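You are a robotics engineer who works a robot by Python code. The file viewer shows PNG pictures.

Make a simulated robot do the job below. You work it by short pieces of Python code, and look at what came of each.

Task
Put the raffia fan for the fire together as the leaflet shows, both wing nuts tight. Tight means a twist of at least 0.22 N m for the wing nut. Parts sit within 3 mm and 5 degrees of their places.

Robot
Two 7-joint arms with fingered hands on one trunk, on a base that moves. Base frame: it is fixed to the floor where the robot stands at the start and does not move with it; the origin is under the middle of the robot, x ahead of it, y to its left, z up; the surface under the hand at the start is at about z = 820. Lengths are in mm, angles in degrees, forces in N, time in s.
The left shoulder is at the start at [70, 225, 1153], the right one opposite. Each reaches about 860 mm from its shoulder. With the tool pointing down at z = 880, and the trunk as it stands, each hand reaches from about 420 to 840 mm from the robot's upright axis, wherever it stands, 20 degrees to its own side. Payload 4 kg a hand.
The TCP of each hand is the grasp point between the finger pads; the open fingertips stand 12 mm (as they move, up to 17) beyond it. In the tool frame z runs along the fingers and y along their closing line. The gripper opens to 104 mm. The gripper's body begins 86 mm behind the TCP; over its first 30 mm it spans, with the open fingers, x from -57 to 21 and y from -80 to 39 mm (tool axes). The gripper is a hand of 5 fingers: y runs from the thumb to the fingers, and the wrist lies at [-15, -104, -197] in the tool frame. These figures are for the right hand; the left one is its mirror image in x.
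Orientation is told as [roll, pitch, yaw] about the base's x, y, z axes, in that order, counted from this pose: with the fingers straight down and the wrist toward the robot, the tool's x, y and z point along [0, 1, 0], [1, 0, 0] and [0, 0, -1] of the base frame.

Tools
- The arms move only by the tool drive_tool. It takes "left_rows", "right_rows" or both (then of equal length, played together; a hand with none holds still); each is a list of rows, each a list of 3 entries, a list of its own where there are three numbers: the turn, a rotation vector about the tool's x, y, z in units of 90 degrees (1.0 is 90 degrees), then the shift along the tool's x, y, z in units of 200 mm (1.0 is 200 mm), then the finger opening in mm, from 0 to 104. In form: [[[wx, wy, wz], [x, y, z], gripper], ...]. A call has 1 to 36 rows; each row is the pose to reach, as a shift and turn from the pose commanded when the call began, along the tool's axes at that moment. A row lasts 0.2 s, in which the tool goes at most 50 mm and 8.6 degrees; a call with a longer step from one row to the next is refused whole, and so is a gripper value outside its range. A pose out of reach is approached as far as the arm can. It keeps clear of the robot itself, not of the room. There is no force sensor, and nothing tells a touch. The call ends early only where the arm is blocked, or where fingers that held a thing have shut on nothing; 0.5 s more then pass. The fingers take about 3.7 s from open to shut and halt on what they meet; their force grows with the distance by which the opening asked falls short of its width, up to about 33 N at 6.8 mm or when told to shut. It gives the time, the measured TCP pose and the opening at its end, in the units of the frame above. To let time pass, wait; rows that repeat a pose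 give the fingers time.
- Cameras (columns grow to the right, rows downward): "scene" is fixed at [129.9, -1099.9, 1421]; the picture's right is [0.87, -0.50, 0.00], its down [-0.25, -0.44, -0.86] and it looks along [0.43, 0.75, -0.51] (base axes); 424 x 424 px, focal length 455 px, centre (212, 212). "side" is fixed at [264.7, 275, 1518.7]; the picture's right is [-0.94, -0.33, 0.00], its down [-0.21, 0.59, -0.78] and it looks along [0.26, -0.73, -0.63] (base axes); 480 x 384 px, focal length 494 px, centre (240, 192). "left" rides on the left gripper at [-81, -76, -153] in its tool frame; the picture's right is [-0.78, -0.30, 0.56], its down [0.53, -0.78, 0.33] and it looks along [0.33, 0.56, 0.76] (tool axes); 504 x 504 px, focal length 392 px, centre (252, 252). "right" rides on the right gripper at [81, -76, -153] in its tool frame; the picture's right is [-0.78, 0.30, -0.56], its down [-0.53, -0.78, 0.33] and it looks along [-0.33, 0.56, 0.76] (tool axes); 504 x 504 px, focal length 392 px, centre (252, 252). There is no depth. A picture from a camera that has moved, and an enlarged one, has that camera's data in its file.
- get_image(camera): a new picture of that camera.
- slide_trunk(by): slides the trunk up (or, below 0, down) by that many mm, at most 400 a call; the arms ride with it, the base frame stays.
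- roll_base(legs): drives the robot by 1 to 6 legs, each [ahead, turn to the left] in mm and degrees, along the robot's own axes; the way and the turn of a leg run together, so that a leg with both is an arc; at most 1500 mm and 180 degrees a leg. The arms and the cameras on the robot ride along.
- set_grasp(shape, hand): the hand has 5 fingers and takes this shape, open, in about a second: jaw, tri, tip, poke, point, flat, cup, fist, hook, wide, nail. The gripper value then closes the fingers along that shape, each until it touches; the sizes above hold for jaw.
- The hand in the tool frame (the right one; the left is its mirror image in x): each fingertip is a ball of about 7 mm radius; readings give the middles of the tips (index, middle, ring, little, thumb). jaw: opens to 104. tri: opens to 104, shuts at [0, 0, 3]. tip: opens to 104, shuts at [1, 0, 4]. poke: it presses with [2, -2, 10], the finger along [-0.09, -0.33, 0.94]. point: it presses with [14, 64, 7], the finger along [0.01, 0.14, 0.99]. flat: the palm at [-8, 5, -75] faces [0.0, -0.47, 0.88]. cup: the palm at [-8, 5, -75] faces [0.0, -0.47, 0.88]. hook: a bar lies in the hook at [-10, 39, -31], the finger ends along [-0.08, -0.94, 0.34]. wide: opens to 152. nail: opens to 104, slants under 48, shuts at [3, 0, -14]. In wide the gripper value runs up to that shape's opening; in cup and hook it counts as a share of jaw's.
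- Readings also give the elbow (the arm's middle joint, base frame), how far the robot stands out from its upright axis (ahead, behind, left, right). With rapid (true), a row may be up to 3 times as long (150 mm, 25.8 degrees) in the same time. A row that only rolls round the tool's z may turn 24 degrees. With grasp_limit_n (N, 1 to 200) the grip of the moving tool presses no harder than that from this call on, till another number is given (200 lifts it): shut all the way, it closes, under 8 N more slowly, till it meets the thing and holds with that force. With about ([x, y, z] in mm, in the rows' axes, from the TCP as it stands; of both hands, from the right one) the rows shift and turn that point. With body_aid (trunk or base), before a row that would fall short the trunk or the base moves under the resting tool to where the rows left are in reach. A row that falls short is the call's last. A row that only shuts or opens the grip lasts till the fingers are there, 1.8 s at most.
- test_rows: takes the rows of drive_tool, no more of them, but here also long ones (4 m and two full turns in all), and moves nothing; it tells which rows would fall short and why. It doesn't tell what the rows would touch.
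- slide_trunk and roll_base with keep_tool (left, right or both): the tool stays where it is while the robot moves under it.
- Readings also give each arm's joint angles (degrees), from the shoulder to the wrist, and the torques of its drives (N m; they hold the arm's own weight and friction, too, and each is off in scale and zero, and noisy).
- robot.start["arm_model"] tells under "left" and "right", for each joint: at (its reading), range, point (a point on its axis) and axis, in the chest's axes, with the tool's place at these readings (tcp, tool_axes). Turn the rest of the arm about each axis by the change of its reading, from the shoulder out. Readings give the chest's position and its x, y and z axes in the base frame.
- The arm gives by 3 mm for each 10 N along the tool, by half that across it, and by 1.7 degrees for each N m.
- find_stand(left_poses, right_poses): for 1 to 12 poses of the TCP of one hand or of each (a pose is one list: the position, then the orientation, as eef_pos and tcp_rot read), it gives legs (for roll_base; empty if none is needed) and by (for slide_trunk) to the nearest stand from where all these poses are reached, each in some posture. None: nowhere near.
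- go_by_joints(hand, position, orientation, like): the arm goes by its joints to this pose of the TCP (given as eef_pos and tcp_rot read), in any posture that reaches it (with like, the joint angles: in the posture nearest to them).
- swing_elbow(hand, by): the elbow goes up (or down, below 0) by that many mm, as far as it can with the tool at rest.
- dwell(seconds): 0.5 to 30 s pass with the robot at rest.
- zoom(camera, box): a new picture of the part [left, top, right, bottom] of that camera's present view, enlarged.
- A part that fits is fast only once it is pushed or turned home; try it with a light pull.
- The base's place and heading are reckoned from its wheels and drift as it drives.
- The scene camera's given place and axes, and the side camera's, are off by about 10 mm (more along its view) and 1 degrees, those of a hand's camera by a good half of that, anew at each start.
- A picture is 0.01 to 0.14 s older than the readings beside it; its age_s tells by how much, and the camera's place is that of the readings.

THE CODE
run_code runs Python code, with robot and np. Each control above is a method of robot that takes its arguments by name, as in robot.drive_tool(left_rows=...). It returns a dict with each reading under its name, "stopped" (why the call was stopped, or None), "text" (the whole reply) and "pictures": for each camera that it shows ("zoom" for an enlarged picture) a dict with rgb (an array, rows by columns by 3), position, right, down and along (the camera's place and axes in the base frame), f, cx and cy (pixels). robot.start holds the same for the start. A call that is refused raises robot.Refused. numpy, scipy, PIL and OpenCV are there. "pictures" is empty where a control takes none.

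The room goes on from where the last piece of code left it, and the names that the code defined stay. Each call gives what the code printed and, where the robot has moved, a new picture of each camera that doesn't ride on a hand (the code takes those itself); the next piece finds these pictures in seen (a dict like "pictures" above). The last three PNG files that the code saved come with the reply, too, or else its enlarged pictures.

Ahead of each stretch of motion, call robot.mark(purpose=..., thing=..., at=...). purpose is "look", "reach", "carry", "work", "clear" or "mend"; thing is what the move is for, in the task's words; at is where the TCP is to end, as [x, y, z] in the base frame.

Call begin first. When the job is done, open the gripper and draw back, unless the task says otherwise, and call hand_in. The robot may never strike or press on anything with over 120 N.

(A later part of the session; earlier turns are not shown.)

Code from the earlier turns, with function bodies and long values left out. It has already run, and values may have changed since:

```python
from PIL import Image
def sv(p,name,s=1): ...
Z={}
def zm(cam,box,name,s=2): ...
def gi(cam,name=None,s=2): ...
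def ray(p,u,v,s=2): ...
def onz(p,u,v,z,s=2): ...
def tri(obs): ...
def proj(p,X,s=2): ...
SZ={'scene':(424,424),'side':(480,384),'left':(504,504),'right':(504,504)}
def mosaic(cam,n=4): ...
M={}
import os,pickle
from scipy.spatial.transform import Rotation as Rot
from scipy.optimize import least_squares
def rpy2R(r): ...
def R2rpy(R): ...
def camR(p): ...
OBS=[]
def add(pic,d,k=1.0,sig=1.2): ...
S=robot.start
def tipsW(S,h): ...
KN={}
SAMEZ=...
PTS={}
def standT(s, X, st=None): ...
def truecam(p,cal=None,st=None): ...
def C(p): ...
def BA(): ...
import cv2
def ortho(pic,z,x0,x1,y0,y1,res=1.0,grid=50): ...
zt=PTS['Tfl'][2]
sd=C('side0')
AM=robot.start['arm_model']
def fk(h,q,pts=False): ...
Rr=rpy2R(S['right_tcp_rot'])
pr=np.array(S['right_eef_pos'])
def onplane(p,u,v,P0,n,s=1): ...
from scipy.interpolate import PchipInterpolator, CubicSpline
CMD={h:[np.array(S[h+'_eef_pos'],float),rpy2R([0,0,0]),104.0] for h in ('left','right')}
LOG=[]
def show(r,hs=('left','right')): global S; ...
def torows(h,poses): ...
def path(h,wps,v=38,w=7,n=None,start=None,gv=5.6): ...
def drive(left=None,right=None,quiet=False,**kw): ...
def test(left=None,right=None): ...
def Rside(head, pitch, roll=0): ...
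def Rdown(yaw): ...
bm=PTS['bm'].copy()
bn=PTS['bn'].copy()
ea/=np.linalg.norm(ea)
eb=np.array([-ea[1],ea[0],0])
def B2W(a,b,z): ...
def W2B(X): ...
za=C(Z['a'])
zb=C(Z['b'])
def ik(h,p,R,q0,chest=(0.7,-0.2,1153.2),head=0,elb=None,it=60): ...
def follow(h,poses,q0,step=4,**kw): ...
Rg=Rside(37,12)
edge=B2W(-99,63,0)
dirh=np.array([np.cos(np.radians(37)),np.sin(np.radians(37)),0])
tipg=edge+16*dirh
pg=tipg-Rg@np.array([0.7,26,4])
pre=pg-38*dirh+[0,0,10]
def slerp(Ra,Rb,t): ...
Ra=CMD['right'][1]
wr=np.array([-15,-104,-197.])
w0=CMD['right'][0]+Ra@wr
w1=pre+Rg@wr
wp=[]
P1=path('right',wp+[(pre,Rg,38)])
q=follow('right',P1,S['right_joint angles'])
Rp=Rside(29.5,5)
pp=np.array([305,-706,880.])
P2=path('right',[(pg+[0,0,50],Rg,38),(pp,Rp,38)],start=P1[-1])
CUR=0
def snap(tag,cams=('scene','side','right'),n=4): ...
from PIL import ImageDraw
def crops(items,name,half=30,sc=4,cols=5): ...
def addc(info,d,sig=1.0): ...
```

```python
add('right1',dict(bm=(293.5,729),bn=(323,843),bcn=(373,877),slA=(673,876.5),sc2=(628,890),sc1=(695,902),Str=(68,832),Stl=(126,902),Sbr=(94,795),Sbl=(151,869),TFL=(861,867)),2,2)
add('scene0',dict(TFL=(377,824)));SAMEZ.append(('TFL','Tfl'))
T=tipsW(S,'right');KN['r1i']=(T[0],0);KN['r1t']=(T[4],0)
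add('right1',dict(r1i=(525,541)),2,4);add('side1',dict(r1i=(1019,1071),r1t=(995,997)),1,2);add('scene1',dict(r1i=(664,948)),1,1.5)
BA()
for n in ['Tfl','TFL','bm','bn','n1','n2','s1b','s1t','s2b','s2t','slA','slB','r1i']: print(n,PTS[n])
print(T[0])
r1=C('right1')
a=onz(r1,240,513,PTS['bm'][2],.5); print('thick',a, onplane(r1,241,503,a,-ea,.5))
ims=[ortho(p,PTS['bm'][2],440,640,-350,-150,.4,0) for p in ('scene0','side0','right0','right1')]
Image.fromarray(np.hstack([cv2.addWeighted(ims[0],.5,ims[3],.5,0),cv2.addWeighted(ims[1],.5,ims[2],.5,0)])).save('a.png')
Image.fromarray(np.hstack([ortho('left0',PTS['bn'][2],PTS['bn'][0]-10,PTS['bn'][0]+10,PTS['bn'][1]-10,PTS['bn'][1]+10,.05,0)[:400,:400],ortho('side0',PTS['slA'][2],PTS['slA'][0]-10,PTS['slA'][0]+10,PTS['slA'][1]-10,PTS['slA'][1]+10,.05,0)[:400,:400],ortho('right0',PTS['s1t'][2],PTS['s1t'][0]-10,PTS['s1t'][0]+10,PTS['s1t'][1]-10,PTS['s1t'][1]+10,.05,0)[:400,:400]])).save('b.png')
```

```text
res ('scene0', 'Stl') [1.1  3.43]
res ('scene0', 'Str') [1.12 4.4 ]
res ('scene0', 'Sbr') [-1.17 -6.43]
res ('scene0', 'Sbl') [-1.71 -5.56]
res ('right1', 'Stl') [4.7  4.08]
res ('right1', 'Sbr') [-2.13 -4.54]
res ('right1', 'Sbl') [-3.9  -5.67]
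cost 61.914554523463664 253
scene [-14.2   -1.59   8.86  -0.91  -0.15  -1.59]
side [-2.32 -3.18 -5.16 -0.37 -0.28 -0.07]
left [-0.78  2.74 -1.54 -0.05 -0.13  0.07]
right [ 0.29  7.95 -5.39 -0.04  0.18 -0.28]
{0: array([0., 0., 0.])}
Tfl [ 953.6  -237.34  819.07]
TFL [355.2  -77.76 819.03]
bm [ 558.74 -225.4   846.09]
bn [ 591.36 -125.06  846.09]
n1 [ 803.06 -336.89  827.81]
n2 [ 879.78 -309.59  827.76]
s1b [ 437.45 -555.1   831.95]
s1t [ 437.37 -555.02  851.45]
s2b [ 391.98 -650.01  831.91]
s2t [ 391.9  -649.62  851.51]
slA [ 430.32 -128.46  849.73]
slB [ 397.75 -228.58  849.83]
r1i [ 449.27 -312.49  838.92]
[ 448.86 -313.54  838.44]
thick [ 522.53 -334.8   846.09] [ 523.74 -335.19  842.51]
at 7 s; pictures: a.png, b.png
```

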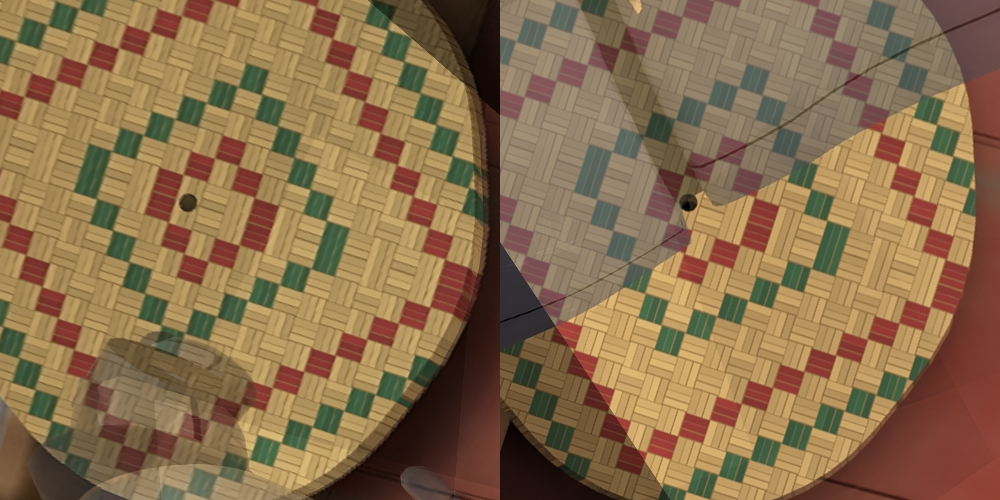

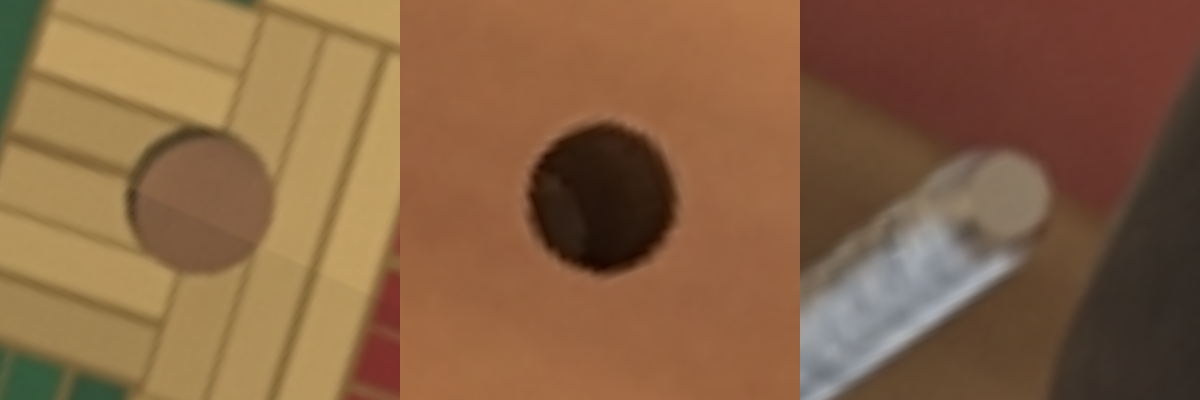

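```python
OBS[:]=[o for o in OBS if not(o[0]=='scene0' and o[1] in('Stl','Str','Sbl','Sbr'))]
BA(); print([ (n,PTS[n]) for n in ('Tfl','bm','s1t','s2t')])
p0=CMD['right'][0]
pg=p0+42*dirh+[0,0,-8.0]
robot.mark(purpose='reach',thing='fan blade',at=pg.tolist())
P=path('right',[(p0+15*dirh+[0,0,-7.5],Rg,38),(pg,Rg,38)],v=7)
P+=[(pg,Rg,g) for g in (32,26,20,14,8,0,0)]
drive(right=P)
zm('side',[180,200,330,320],'a'); zm('scene',[125,165,255,265],'b');gi('right','c',1.5)
```

```text
res ('right1', 'Stl') [5.12 0.91]
res ('right1', 'Sbl') [-4.31 -0.85]
cost 33.380835672683546 245
scene [-14.02  -2.17   8.77  -0.95  -0.16  -1.57]
side [-2.47 -2.97 -4.83 -0.35 -0.27 -0.09]
left [-0.93  2.52 -1.55 -0.1  -0.08  0.05]
right [ 0.26  7.81 -5.29 -0.07  0.19 -0.3 ]
{0: array([0., 0., 0.])}
[('Tfl', array([ 953.36, -237.5 ,  818.87])), ('bm', array([ 558.54, -225.6 ,  846.19])), ('s1t', array([ 437.31, -555.08,  851.56])), ('s2t', array([ 391.86, -649.67,  851.62]))]
t 11.3 stopped None base [1.7, 0.7, 0.1] chest [0.1, -0.7, 1151.9]
right [485.0, -286.3, 856.3] [1.0, 78.0, -142.0] gap 11.1 | err [-0.23 -0.29 -0.82] cmd rpy [   0.   78. -143.]
  tips [[2.4, 8.0, 0.9], [-8.6, -1.9, -57.5], [-25.4, -5.2, -65.2], [-37.0, -5.2, -70.2], [1.2, -5.1, -0.3]]
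  q [-9.2, 42.1, 8.0, 122.4, 59.8, -71.0, 159.7] tau [5.22, 8.11, 4.93, 5.17, 0.23, 0.71, -0.09] elbow [53.4, -447.3, 909.1]
at 11 s; pictures: scene, side, a.png, b.png, c.png
```

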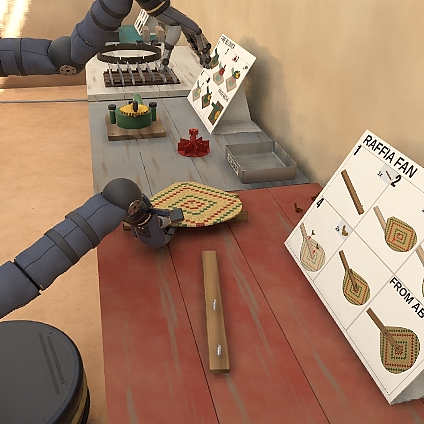

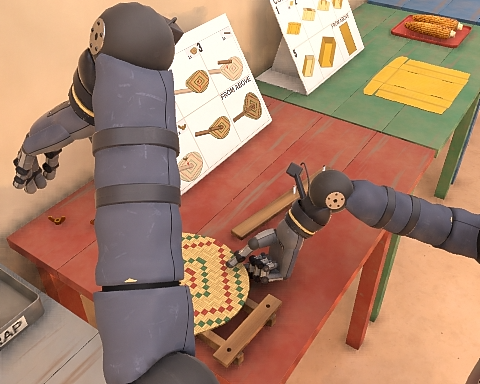

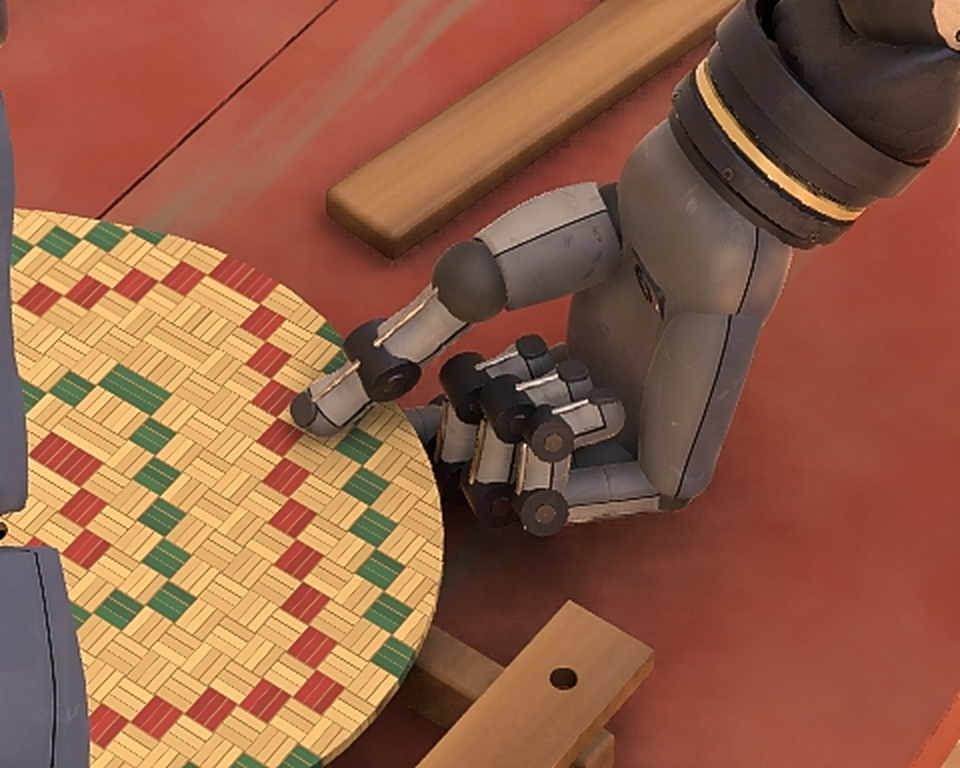

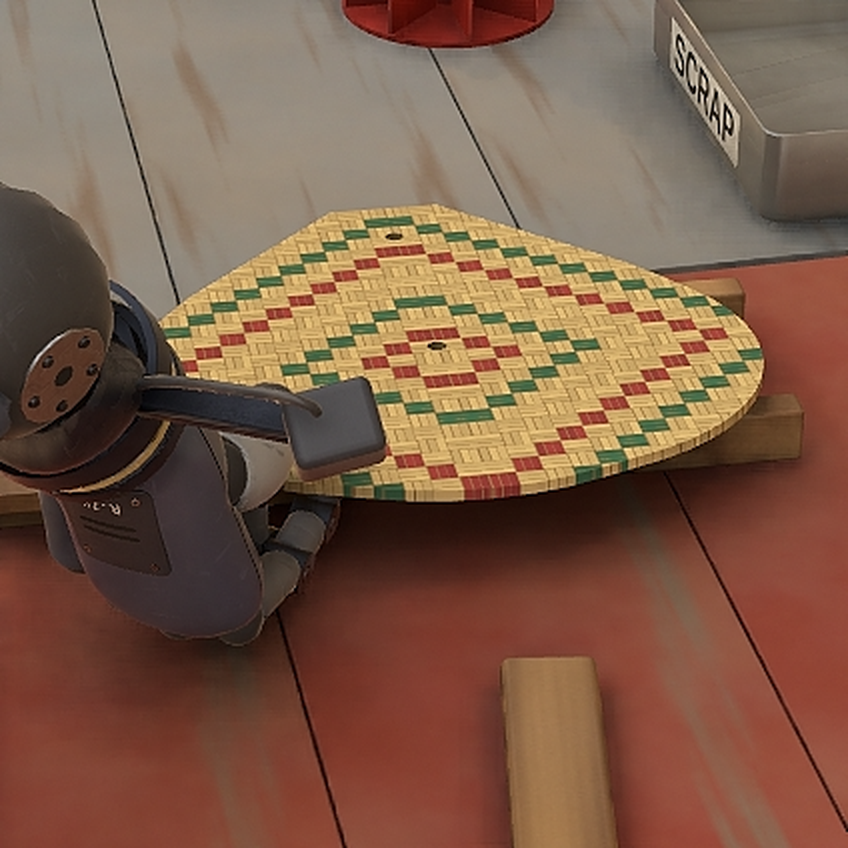

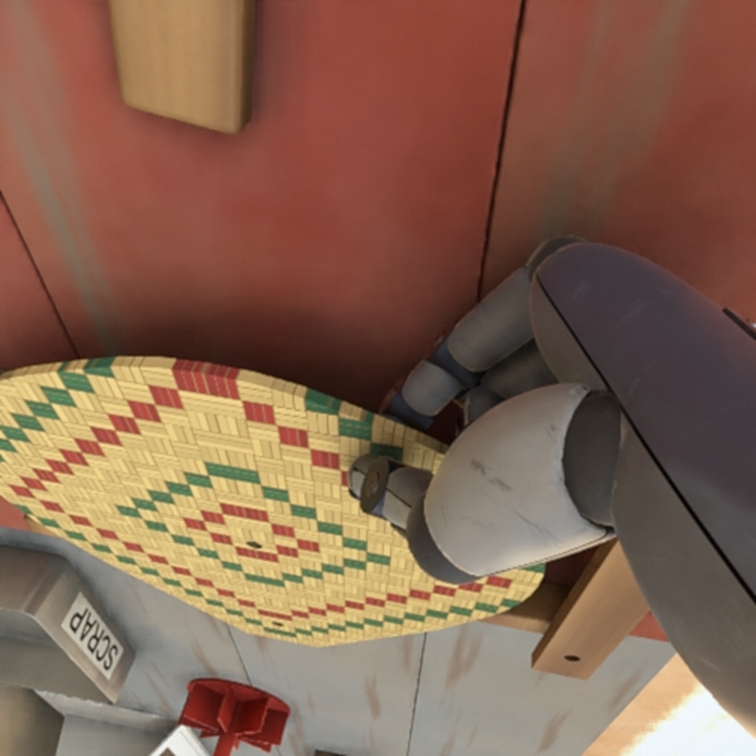

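```python
bm=PTS['bm'].copy();bn=PTS['bn'].copy()
ea=(bn-bm);ea[2]=0;HS=np.linalg.norm(ea);ea/=HS; eb=np.array([-ea[1],ea[0],0]); RB0=np.array([ea,eb,[0,0,1.]]).T
RES=.4; gs=np.arange(-150,150,RES)+RES/2; GA,GB=np.meshgrid(gs,gs,indexing='ij')
def rect(p,t,R):
    D=t+GA[...,None]*R[:,0]+GB[...,None]*R[:,1]-p['position']
    zz=D@p['along']; u=p['cx']+p['f']*(D@p['right'])/zz-.5; v=p['cy']+p['f']*(D@p['down'])/zz-.5
    u[zz<1]=-10
    return cv2.remap(p['rgb'],u.astype('f4'),v.astype('f4'),cv2.INTER_LINEAR)
def feat(im):
    im=im.astype('f4'); return cv2.GaussianBlur((im[...,0]-im[...,1])/(im[...,0]+im[...,1]+1),(0,0),1.2)
ta=rect(C('right0'),bm,RB0); tb=rect(C('scene0'),bm,RB0); tl=rect(C('left0'),bm,RB0)
TEX=tb.copy()
for tt in (tl,ta):
    m=cv2.erode((tt.sum(2)>0).astype('u1'),np.ones((7,7)))>0; TEX[m]=tt[m]
TF=feat(TEX)
PC=[(a,b) for a in range(-90,120,15) for b in range(-90,91,15) if (np.hypot(a+5,b)<94 and a<20) or (a>=20 and abs(b)<(116-a)*0.8+2)]
def track(pics,t,R,verbose=True):
    t=np.array(t,float)
    for srch in (25,10,5):
        obs=[]
        for k,p in enumerate(pics):
            F=feat(rect(p,t,R))
            for a,b in PC:
                i=int(round((a+150)/RES));j=int(round((b+150)/RES));h=32
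                tp=TF[i-h:i+h,j-h:j+h]
                if tp.std()<.04: continue
                s=cv2.matchTemplate(F[i-h-srch:i+h+srch,j-h-srch:j+h+srch],tp,cv2.TM_CCOEFF_NORMED)
                y,x=np.unravel_index(s.argmax(),s.shape)
                if s[y,x]<(.8 if srch>20 else .93) or min(x,y)==0 or max(x,y)==2*srch: continue
                dy=.5*(s[y-1,x]-s[y+1,x])/(s[y-1,x]-2*s[y,x]+s[y+1,x]); dx=.5*(s[y,x-1]-s[y,x+1])/(s[y,x-1]-2*s[y,x]+s[y,x+1])
                A=np.array([i*RES-150,j*RES-150,0]); X=t+R@(A+np.array([y+dy-srch,x+dx-srch,0])*RES); d=X-p['position']
                obs.append((A,p['position'],d/np.linalg.norm(d),k))
        A,O,D,K=[np.array(x) for x in zip(*obs)]
        def f(x):
            X=t+x[:3]+A@(Rot.from_rotvec(x[3:]).as_matrix()@R).T; return np.r_[np.cross(X-O,D).ravel(),x[:3]*.005,x[3:]*.5]
        s=least_squares(f,np.zeros(6),loss='soft_l1',f_scale=.3); s=least_squares(f,s.x,loss='cauchy',f_scale=.5)
        e=np.linalg.norm(f(s.x)[:-6].reshape(-1,3),axis=1)
        t=t+s.x[:3];R=Rot.from_rotvec(s.x[3:]).as_matrix()@R
    if verbose: print('n',[(int((K==k).sum()),round(float(np.median(e[K==k])),2) if (K==k).any() else None) for k in range(len(pics))],'mid',t,'neck',t+HS*R[:,0],'rpy',Rot.from_matrix(R).as_euler('xyz',degrees=True))
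    return t,R
def zat(cam,X,r,name=None,s=2):
    """zoom on the sphere of radius r around X"""
    p=robot.get_image(camera=cam)['pictures'][cam]; p['cam']=cam;p['stand']=CUR; q=C(p)
    u,v=proj(q,X,1); h=r*q['f']/((np.array(X)-q['position'])@q['along']); W,H=SZ[cam]; h=min(h,H/2)
    u=np.clip(u,h,W-h);v=np.clip(v,h,H-h)
    z=robot.zoom(camera=cam,box=[float(u-h),float(v-h),float(u+h),float(v+h)])['pictures']['zoom']; z['cam']=cam;z['stand']=CUR
    if name: Z[name]=z; sv(z,name+'.png',s)
    return C(z)
def meas(h='right',S_=None):
    S_=S_ or S; return np.array(S_[h+'_eef_pos']),rpy2R(S_[h+'_tcp_rot'])
tB,RB=track([zat(c,bm,130) for c in ('scene','side','right')],bm+[0,0,5],Rot.from_rotvec(np.radians(4)*np.array([-dirh[1],dirh[0],0])).as_matrix()@RB0)
p,R=meas(); inh=(R.T@(tB-p),R.T@RB); print(inh)
robot.mark(purpose='carry',thing='fan blade',at=[310,-703,860])
R1=Rside(37,7)
drive(right=path('right',[(pg+[0,0,30],R1,0)],v=6))
p,R=meas(); t0=p+R@inh[0]
pics=[zat(c,t0,140,n,1.5) for c,n in zip(('scene','side','right'),'abc')]
tB,RB=track(pics,t0,R@inh[1]); inh=(R.T@(tB-p),R.T@RB); print(inh)
```

```text
n [(96, 0.09), (45, 0.14), (0, None)] mid [ 559.47 -223.67  850.34] neck [ 590.66 -123.42  841.21] rpy [ 0.18  4.97 72.72]
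(array([ -5.18, -14.38,  96.28]), array([[-0.58, -0.81, -0.04],
       [-0.09,  0.12, -0.99],
       [ 0.81, -0.57, -0.14]]))
t 13.1 stopped None base [1.7, 0.7, 0.1] chest [0.2, -0.2, 1152.2]
right [485.8, -285.5, 887.2] [0.7, 82.9, -142.3] gap 10.4 | err [0.57 0.51 0.08] cmd rpy [  -0.   83. -143.]
  tips [[2.1, 6.1, 1.1], [-8.6, -1.9, -57.5], [-25.4, -5.2, -65.2], [-37.1, -4.9, -71.5], [-0.7, -6.0, 0.4]]
  q [-10.4, 42.1, 11.9, 124.3, 63.5, -69.0, 159.0] tau [5.72, 8.45, 4.99, 5.17, 0.33, 0.81, -0.04] elbow [47.6, -450.1, 910.3]
n [(84, 0.23), (46, 0.35), (36, 0.52)] mid [ 559.12 -222.78  876.3 ] neck [ 588.53 -123.06  859.06] rpy [-1.45  9.41 73.57]
(array([-5.97, -1.09, 96.91]), array([[-0.59, -0.8 , -0.12],
       [ 0.06,  0.1 , -0.99],
       [ 0.81, -0.59, -0.01]]))
at 13 s; pictures: scene, side, a.png, b.png, c.png
```

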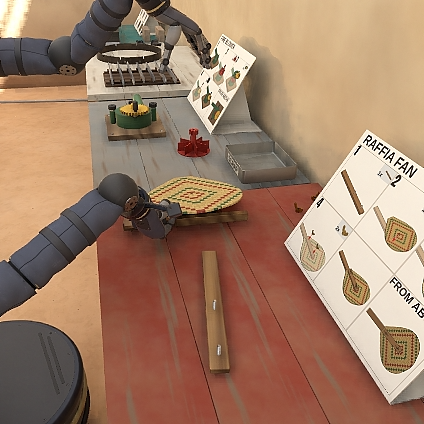

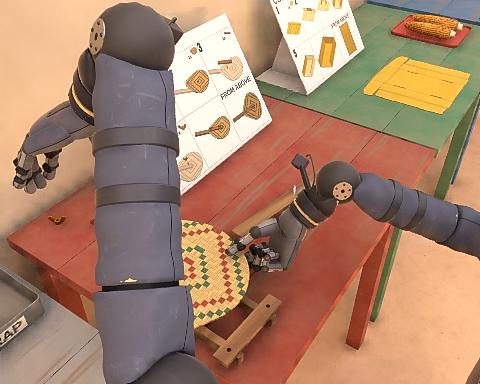

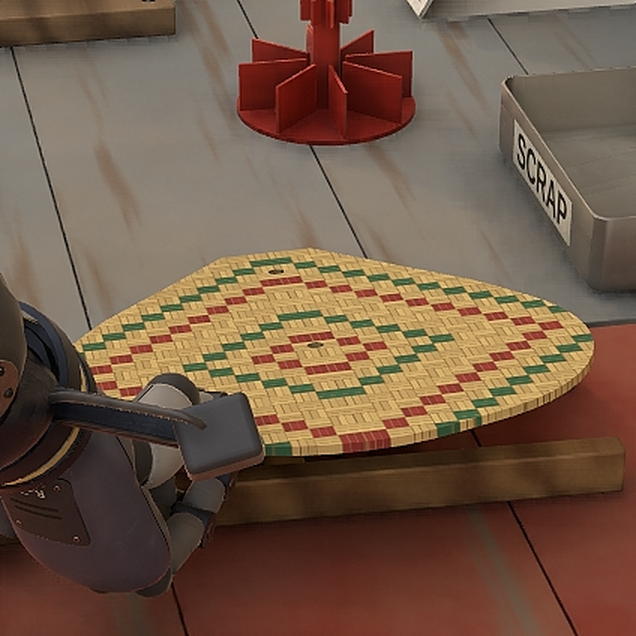

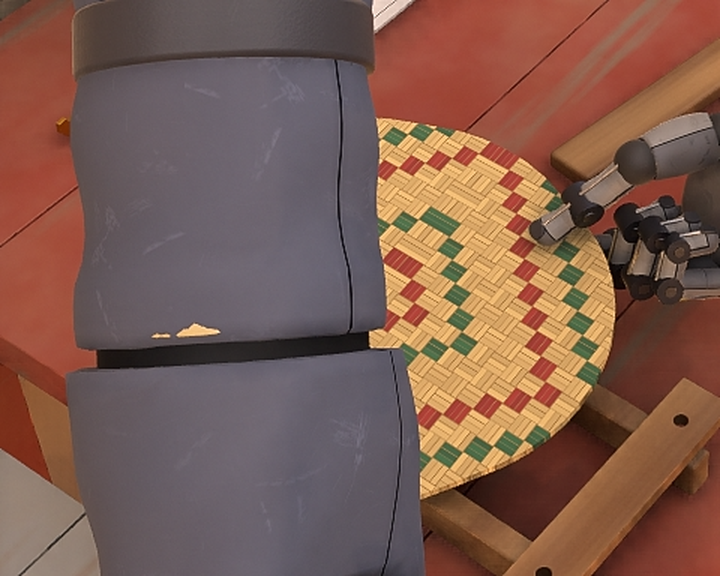

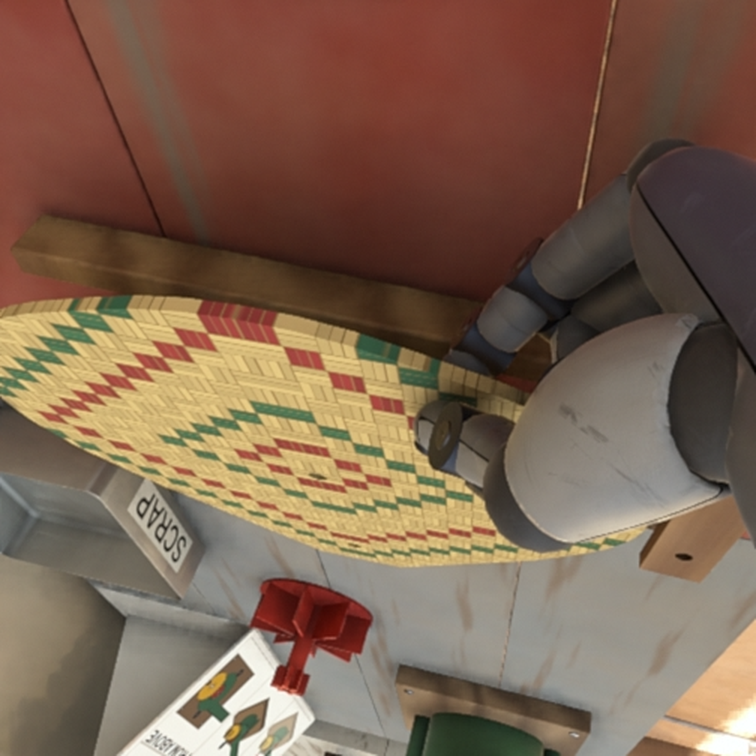

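```python
s1=PTS['s1t'].copy();s2=PTS['s2t'].copy()
s1[:2]=(PTS['s1t'][:2]+PTS['s1b'][:2])/2; s2[:2]=(PTS['s2t'][:2]+PTS['s2b'][:2])/2
hd=np.degrees(np.arctan2(*(s1-s2)[1::-1])); print(s1,s2,hd,np.linalg.norm(s1-s2),HS)
def bladegoal(zmid,pitch=4,roll=6):
    Rb=Rot.from_euler('xyz',[roll,pitch,hd],degrees=True).as_matrix()
    c=(s1+s2)/2; t=c-Rb@np.array([HS/2,0,-3]); t[2]=zmid
    return t,Rb
def toolfor(t,Rb):
    R=Rb@inh[1].T; return t-R@inh[0],R
HP=np.array([[-8,33,-32,8.5],[10,29,-82,11],[-10,30,-85,11],[-29,27,-85,11],[-47,22,-84,10],[-26,29,-36,8],[-43,22,-43,8]])
def low(p,R): return (p+HP[:,:3]@R.T)[:,2]-HP[:,3]
pt,Rt=toolfor(*bladegoal(851.5)); print(pt,low(pt,Rt),Rt[:,2])
ph=pt+[0,0,20]
p0=CMD['right'][0]
P=path('right',[(p0+(ph-p0)*.18+[0,0,18],slerp(R1,Rt,.5),0),(p0+(ph-p0)*.8+[0,0,20],Rt,0),(ph,Rt,0)],v=30)
robot.mark(purpose='carry',thing='fan blade',at=pt.tolist())
drive(right=P)
def look_blade():
    global tB,RB,inh
    p,R=meas(); t0=p+R@inh[0]
    pics=[zat(c,t0,135,n,1.5) for c,n in zip(('scene','side','right'),'abc')]
    tB,RB=track(pics[:2],t0,R@inh[1]); inh=(R.T@(tB-p),R.T@RB); print(inh[0])
    print('underside mid-s2',tB+RB@[0,0,-4]-s2,'neck-s1',tB+RB@[HS,0,-4]-s1,'low',low(p,R).min())
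look_blade()
```

```text
[ 437.35 -555.12  851.56] [ 391.9  -649.87  851.62] 64.37522531381997 105.0887924174328 105.3917162120275
[ 309.9  -700.27  861.55] [825.97 830.77 833.32 839.25 847.87 833.72 844.13] [ 0.88  0.47 -0.12]
t 17.5 stopped None base [1.7, 0.7, 0.1] chest [0.1, -0.5, 1152.2]
right [309.4, -700.7, 880.0] [-52.0, 78.4, 155.7] gap 10.3 | err [-0.5  -0.43 -1.55] cmd rpy [-51.74  78.41 155.77]
  tips [[2.1, 6.1, 1.1], [-8.6, -1.9, -57.5], [-24.5, -4.7, -65.7], [-37.1, -4.9, -71.5], [0.6, -6.3, 0.6]]
  q [-26.3, 57.3, 59.5, 55.2, 96.8, -96.9, 101.6] tau [-0.03, 15.28, 5.4, 4.49, 0.87, 0.08, -0.03] elbow [4.6, -513.7, 1001.2]
n [(115, 0.11), (118, 0.13)] mid [ 391.26 -650.38  870.13] neck [ 438.31 -556.38  862.47] rpy [ 6.63  4.17 63.41]
[-5.81 -1.17 96.41]
underside mid-s2 [-1.18 -0.56 14.55] neck-s1 [ 0.42 -1.31  6.94] low 844.4030990234494
at 18 s; pictures: scene, side, a.png, b.png, c.png
```

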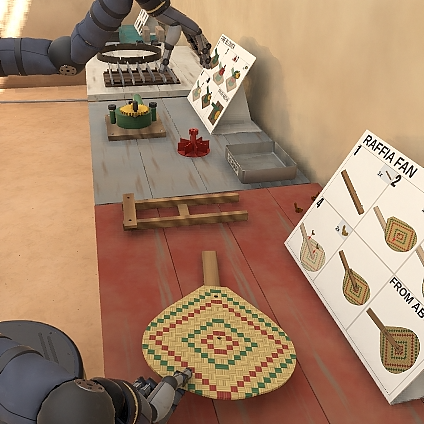

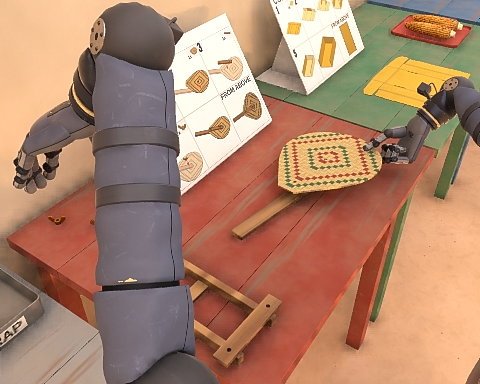

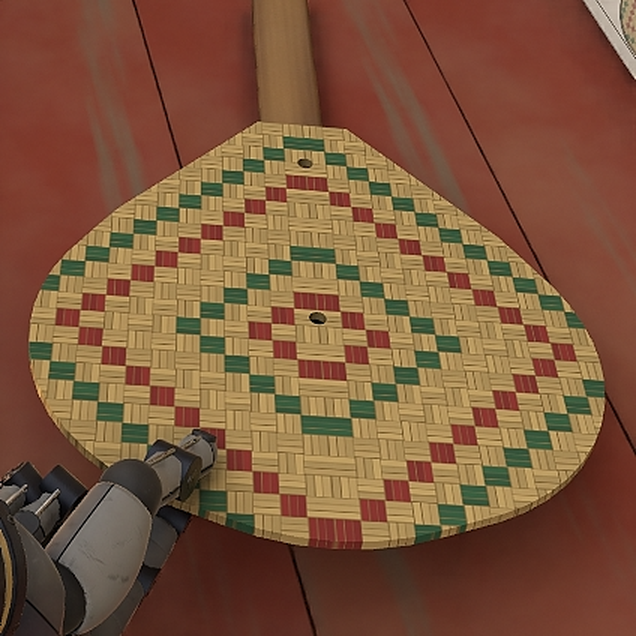

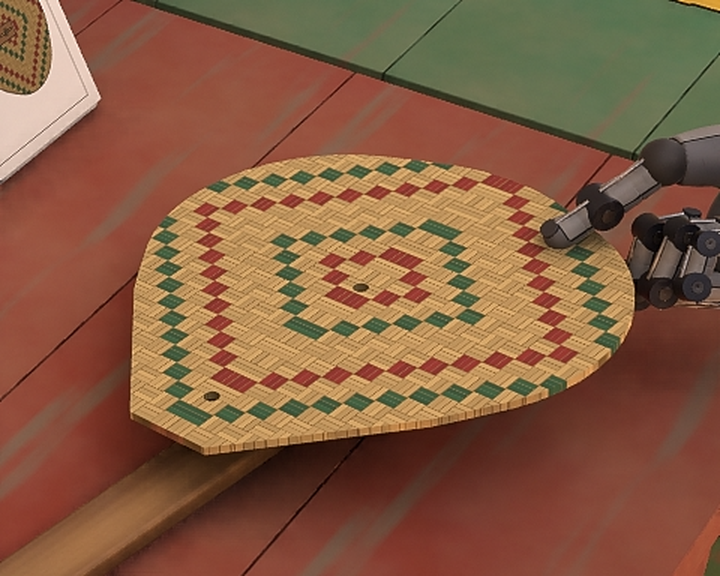

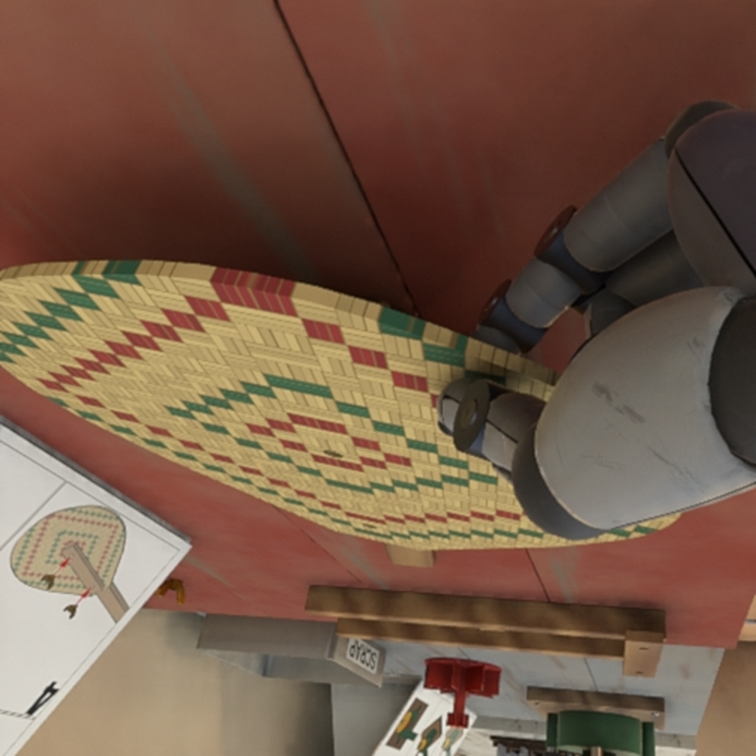

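```python
def delta_cmd(h,t,R,t2,R2,g=None):
    D=R2@R.T; p,Rc,gg=CMD[h]; return (t2+D@(p-t),D@Rc,gg if g is None else g)
t2,R2=bladegoal(864.7,4.17,6.63)
drive(right=path('right',[delta_cmd('right',tB,RB,t2,R2)],n=3))
look_blade()
info=crops([('scene0','s1',s1),('side0','s1',s1),('scene0','s2',s2),('side0','s2',s2)],'c',half=16,sc=8,cols=4)
```

```text
t 18.5 stopped None base [1.7, 0.7, 0.1] chest [-0.0, -0.3, 1152.2]
right [312.0, -701.5, 874.5] [-51.3, 78.3, 156.7] gap 10.3 | err [ 0.21 -0.41 -1.62] cmd rpy [-51.74  78.41 156.73]
  tips [[2.1, 6.1, 1.1], [-8.6, -1.9, -57.5], [-24.5, -4.7, -65.7], [-37.1, -4.9, -71.5], [0.6, -6.3, 0.6]]
  q [-25.1, 57.9, 57.7, 53.4, 96.7, -96.6, 100.3] tau [1.16, 15.61, 4.85, 4.09, 0.89, 0.05, -0.09] elbow [11.3, -513.3, 1004.0]
n [(115, 0.13), (118, 0.14)] mid [ 393.45 -650.77  864.56] neck [ 439.52 -556.3   856.77] rpy [ 6.64  4.24 64.  ]
[-5.87 -1.36 96.29]
underside mid-s2 [ 1.01 -0.95  8.97] neck-s1 [ 1.63 -1.24  1.24] low 839.0090587726615
at 18 s; pictures: scene, side, a.png, b.png, c.png
```

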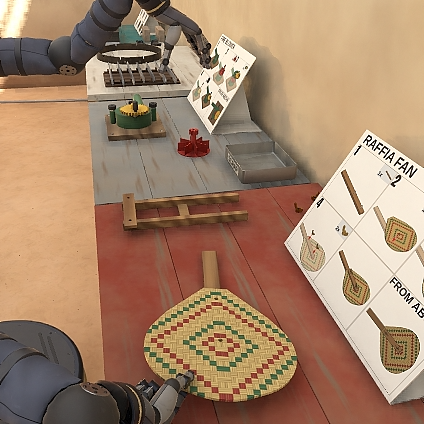

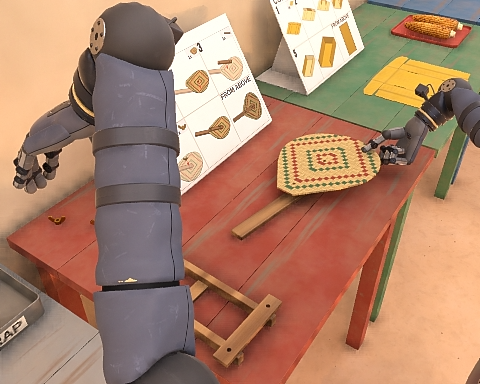

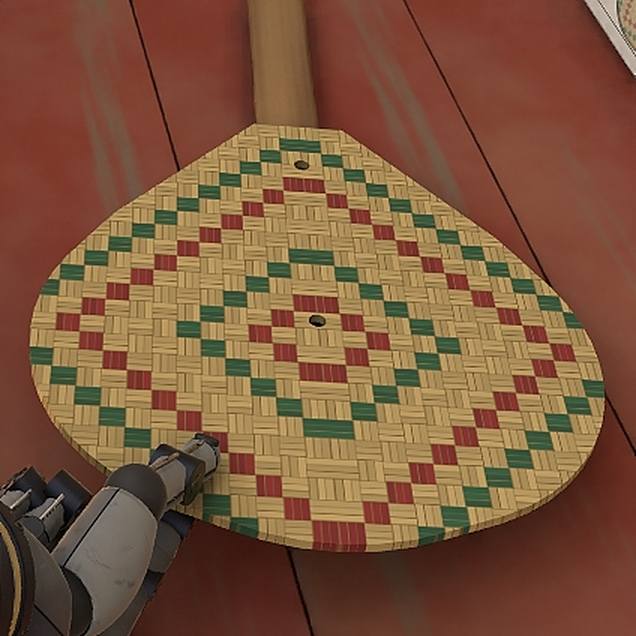

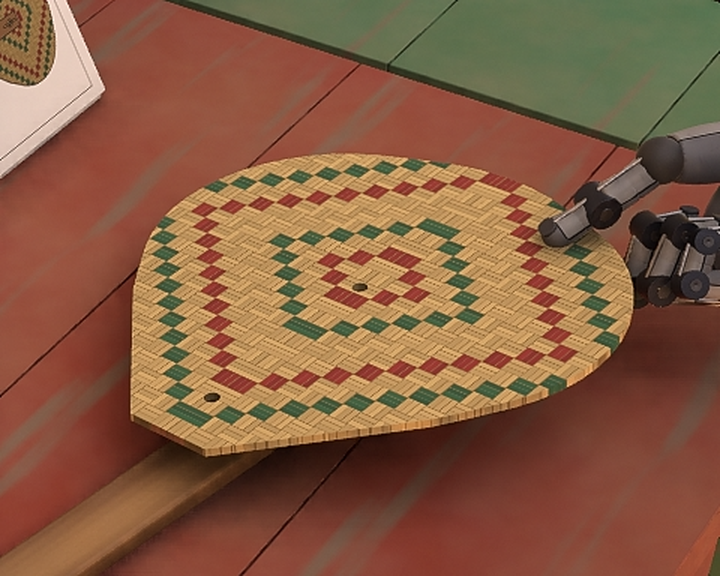

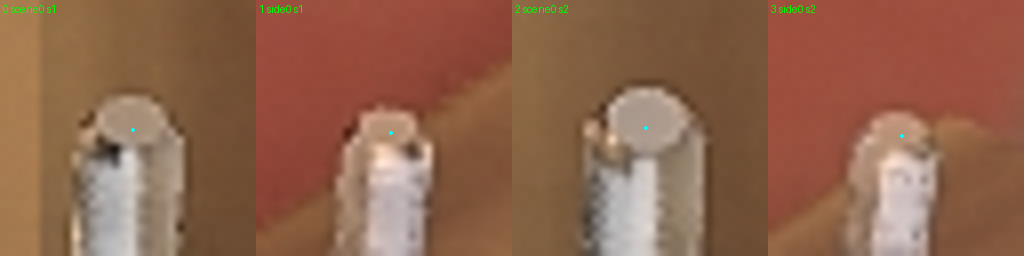

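```python
s1[2]=s2[2]=852.1
def shift(h,d,n=2,g=None,**kw):
    p,R,gg=CMD[h]; return drive(**{h:path(h,[(p+np.array(d),R,gg if g is None else g)],n=n)},**kw)
shift('right',[-1.35,1.1,0])
look_blade()
def cmp(cam,X,r,ref,name):
    z=zat(cam,X,r); p=C(ref); k=p['f']/z['f']; H,W=z['rgb'].shape[:2]
    A=np.array([[k,0,p['cx']-k*z['cx']+.5*k-.5],[0,k,p['cy']-k*z['cy']+.5*k-.5]])
    o=cv2.warpAffine(p['rgb'],A,(W,H),flags=cv2.INTER_CUBIC|cv2.WARP_INVERSE_MAP)
    Image.fromarray(np.hstack([z['rgb'],np.dstack([z['rgb'][...,1],o[...,1],o[...,1]])])).save(name+'.png')
cmp('scene',[505,-410,830],35,'scene0','c')
os.remove('a.png');os.remove('b.png')
```

```text
t 19.2 stopped None base [1.7, 0.7, 0.1] chest [0.1, -0.4, 1152.2]
right [310.4, -699.4, 874.5] [-51.2, 78.4, 157.4] gap 10.3 | err [-0.04  0.59 -1.62] cmd rpy [-51.74  78.41 156.73]
  tips [[2.1, 6.1, 1.1], [-8.6, -1.9, -57.5], [-24.5, -4.7, -65.7], [-37.1, -4.9, -71.5], [0.6, -6.3, 0.6]]
  q [-25.2, 57.8, 57.7, 53.5, 96.7, -97.0, 100.0] tau [0.91, 16.45, 5.14, 4.03, 0.99, -0.13, -0.11] elbow [11.3, -513.3, 1004.0]
n [(115, 0.14), (118, 0.16)] mid [ 391.81 -648.65  863.47] neck [ 437.28 -553.9   855.45] rpy [ 6.77  4.36 64.36]
[-4.75 -0.38 96.45]
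underside mid-s2 [-0.64  1.16  7.41] neck-s1 [-0.62  1.15 -0.61] low 838.9595561627717
at 19 s; pictures: scene, side, c.png
```

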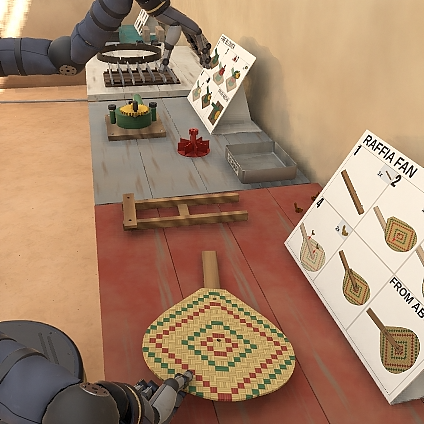

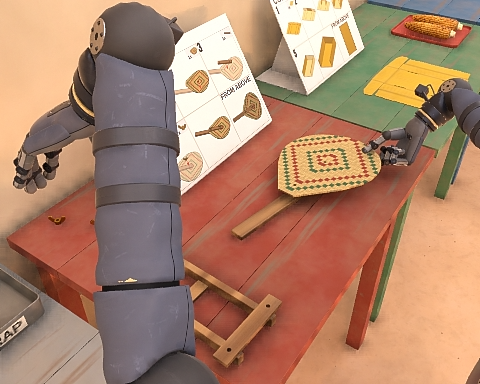

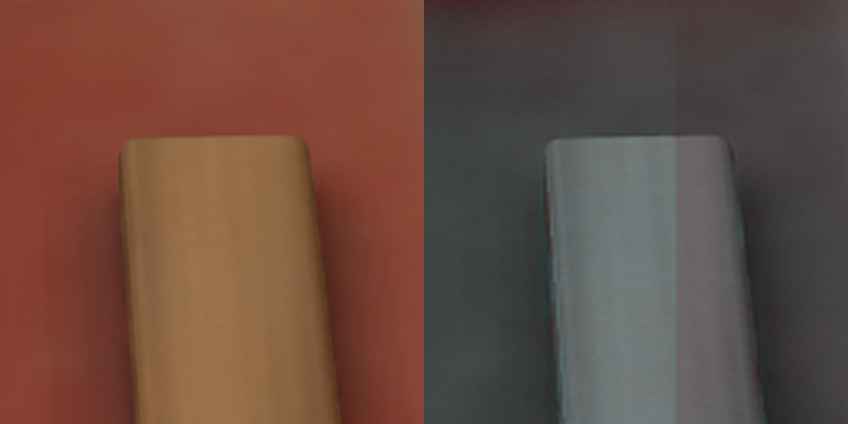

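```python
shift('right',[0.3,-0.6,-6],n=4)
look_blade()
def quad(items,name,s=1):
    ims=[zat(c,X,r)['rgb'] for c,X,r in items]
    ims=[cv2.resize(i[:,(i.shape[1]-i.shape[0])//2:][:,:i.shape[0]],(int(384*s),int(384*s)),interpolation=cv2.INTER_AREA) for i in ims]
    Image.fromarray(np.hstack(ims)).save(name+'.png')
os.remove('a.png');os.remove('b.png')
quad([('scene',s1,20),('side',s1,20),('scene',s2,20),('side',s2,20)],'c',.75)
```

```text
t 20.4 stopped None base [1.7, 0.7, 0.1] chest [0.1, -0.4, 1152.2]
right [311.0, -701.8, 869.5] [-51.3, 78.4, 157.4] gap 10.3 | err [ 0.26 -1.21 -0.62] cmd rpy [-51.74  78.41 156.73]
  tips [[2.1, 6.1, 1.1], [-8.6, -1.9, -57.5], [-24.5, -4.7, -65.7], [-37.1, -4.9, -71.5], [1.9, -5.8, 0.3]]
  q [-24.4, 58.0, 56.6, 52.0, 96.6, -96.7, 98.8] tau [1.03, 16.66, 5.01, 4.25, 0.89, 0.01, -0.08] elbow [17.3, -513.9, 1003.2]
n [(116, 0.12), (117, 0.14)] mid [ 391.84 -650.53  857.07] neck [ 437.11 -555.53  851.44] rpy [ 9.48  3.06 64.52]
[-5.07  1.13 96.39]
underside mid-s2 [-0.74 -0.57  1.03] neck-s1 [-0.92 -0.31 -4.6 ] low 833.9525551480036
at 20 s; pictures: scene, side, c.png
```

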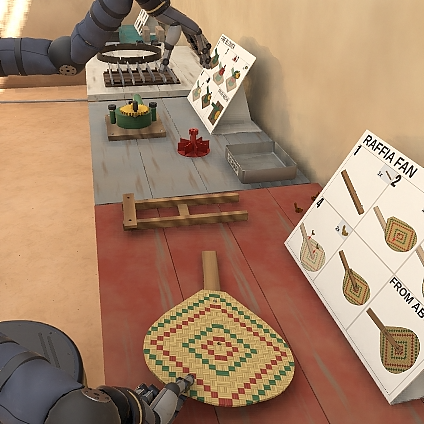

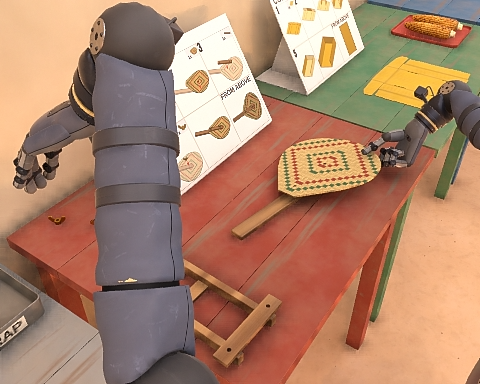

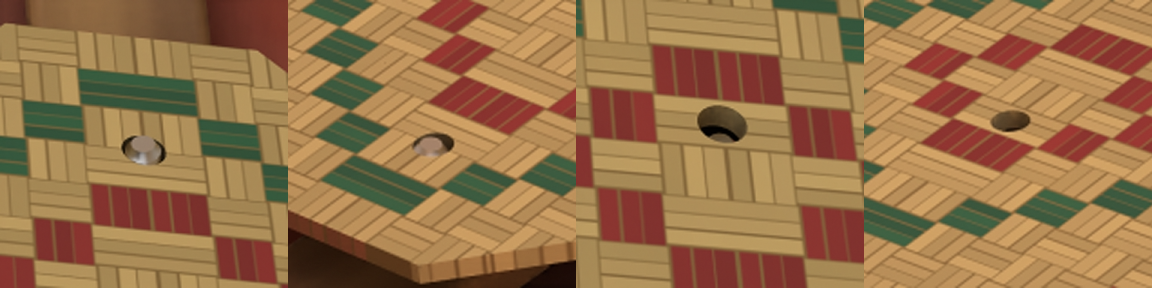

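```python
t2,R2=bladegoal(849.5,3.06,7.5)
c=delta_cmd('right',tB,RB,t2,R2); print(c[0]-CMD['right'][0],low(c[0],c[1]))
drive(right=path('right',[c],n=5))
look_blade()
os.remove('a.png')
quad([('scene',s1,20),('side',s1,20),('scene',s2,20),('side',s2,20)],'c',.75)
```

```text
[ 0.03  0.81 -9.36] [824.11 828.43 830.36 835.79 843.96 831.31 841.16]
t 21.9 stopped None base [1.7, 0.7, 0.1] chest [0.1, -0.3, 1152.2]
right [312.0, -699.9, 859.2] [-51.2, 80.5, 157.1] gap 10.3 | err [ 1.23 -0.11 -1.56] cmd rpy [-51.27  80.39 157.16]
  tips [[2.1, 6.1, 1.1], [-8.6, -1.9, -57.5], [-24.5, -4.7, -65.7], [-37.1, -4.9, -71.5], [1.9, -5.8, 0.3]]
  q [-24.0, 56.0, 57.0, 52.8, 96.3, -95.0, 97.0] tau [0.09, 15.8, 5.23, 4.75, 0.89, 0.03, -0.03] elbow [8.4, -505.6, 992.0]
n [(116, 0.14), (118, 0.15)] mid [ 392.59 -649.62  848.94] neck [ 438.37 -554.89  842.84] rpy [ 8.39  3.32 64.2 ]
[-5.33  1.09 95.38]
underside mid-s2 [ 0.06  0.3  -7.11] neck-s1 [  0.4    0.28 -13.21] low 822.4910207558618
at 22 s; pictures: scene, side, b.png, c.png
```

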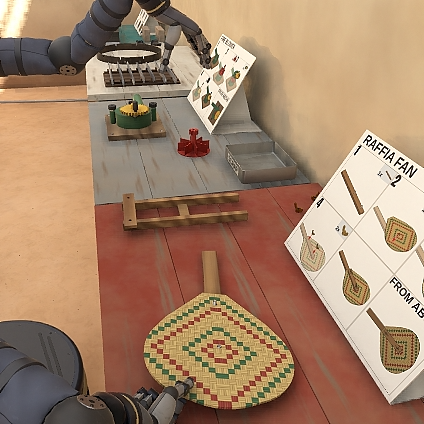

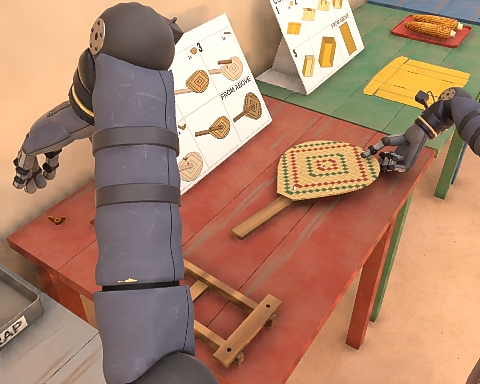

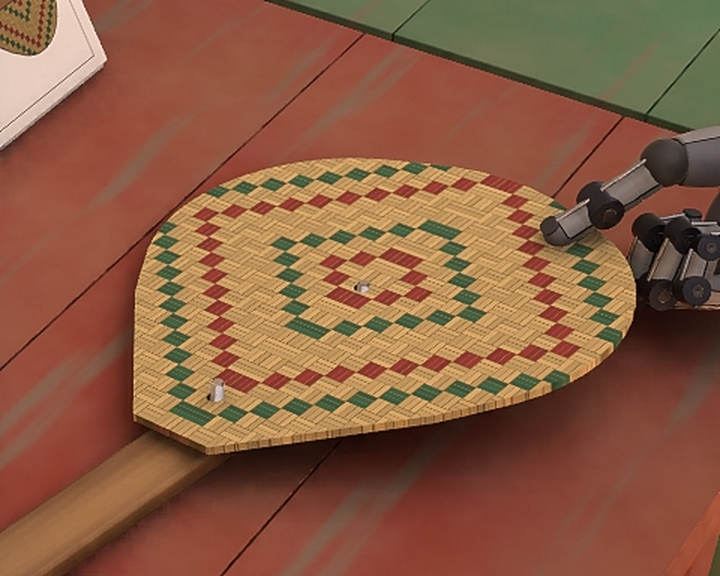

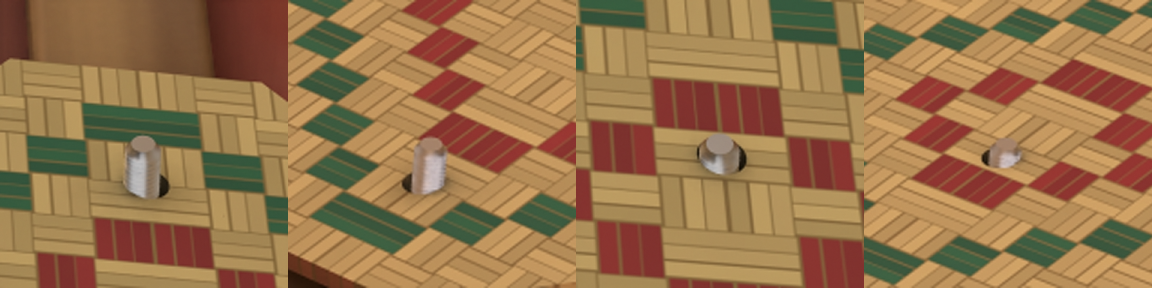

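```python
p0,Rc,_=CMD['right']; d=Rc[:,2].copy(); d[2]=0; d/=np.linalg.norm(d); lf=np.array([-d[1],d[0],0])
R2=Rot.from_rotvec(np.radians(4)*lf).as_matrix()@Rc
robot.mark(purpose='clear',thing='fan blade',at=(p0-45*d).tolist())
P=[(p0,slerp(Rc,R2,min(1,(i+1)/6)),g) for i,g in enumerate((12,18,24,30,36,41,46,46))]
P+=path('right',[(p0-45*d,R2,46)],v=9,start=P[-1])
drive(right=P)
pics=[zat(c,s2,150,n,1.5) for c,n in zip(('scene','side'),'ab')]
tB,RB=track(pics,*bladegoal(836,0,0))
```

```text
t 25.4 stopped None base [1.7, 0.7, 0.1] chest [0.6, 1.7, 1154.5]
right [275.5, -721.1, 862.5] [-35.4, 77.6, 172.7] gap 48.9 | err [4.16 0.38 1.74] cmd rpy [-36.61  77.51 171.55]
  tips [[0.1, 32.0, 3.9], [-8.2, -3.5, -46.9], [-24.3, -6.9, -55.2], [-36.0, -8.3, -62.2], [0.0, -30.9, 3.0]]
  q [-29.7, 59.2, 60.0, 47.8, 96.3, -96.7, 92.9] tau [-3.03, 11.91, 3.0, 1.67, -0.89, -0.11, 0.04] elbow [3.7, -518.2, 1013.5]
n [(112, 0.11), (114, 0.13)] mid [ 392.01 -648.19  836.06] neck [ 438.71 -553.71  836.07] rpy [ 0.08 -0.01 63.7 ]
at 25 s; pictures: scene, side, a.png, b.png
```

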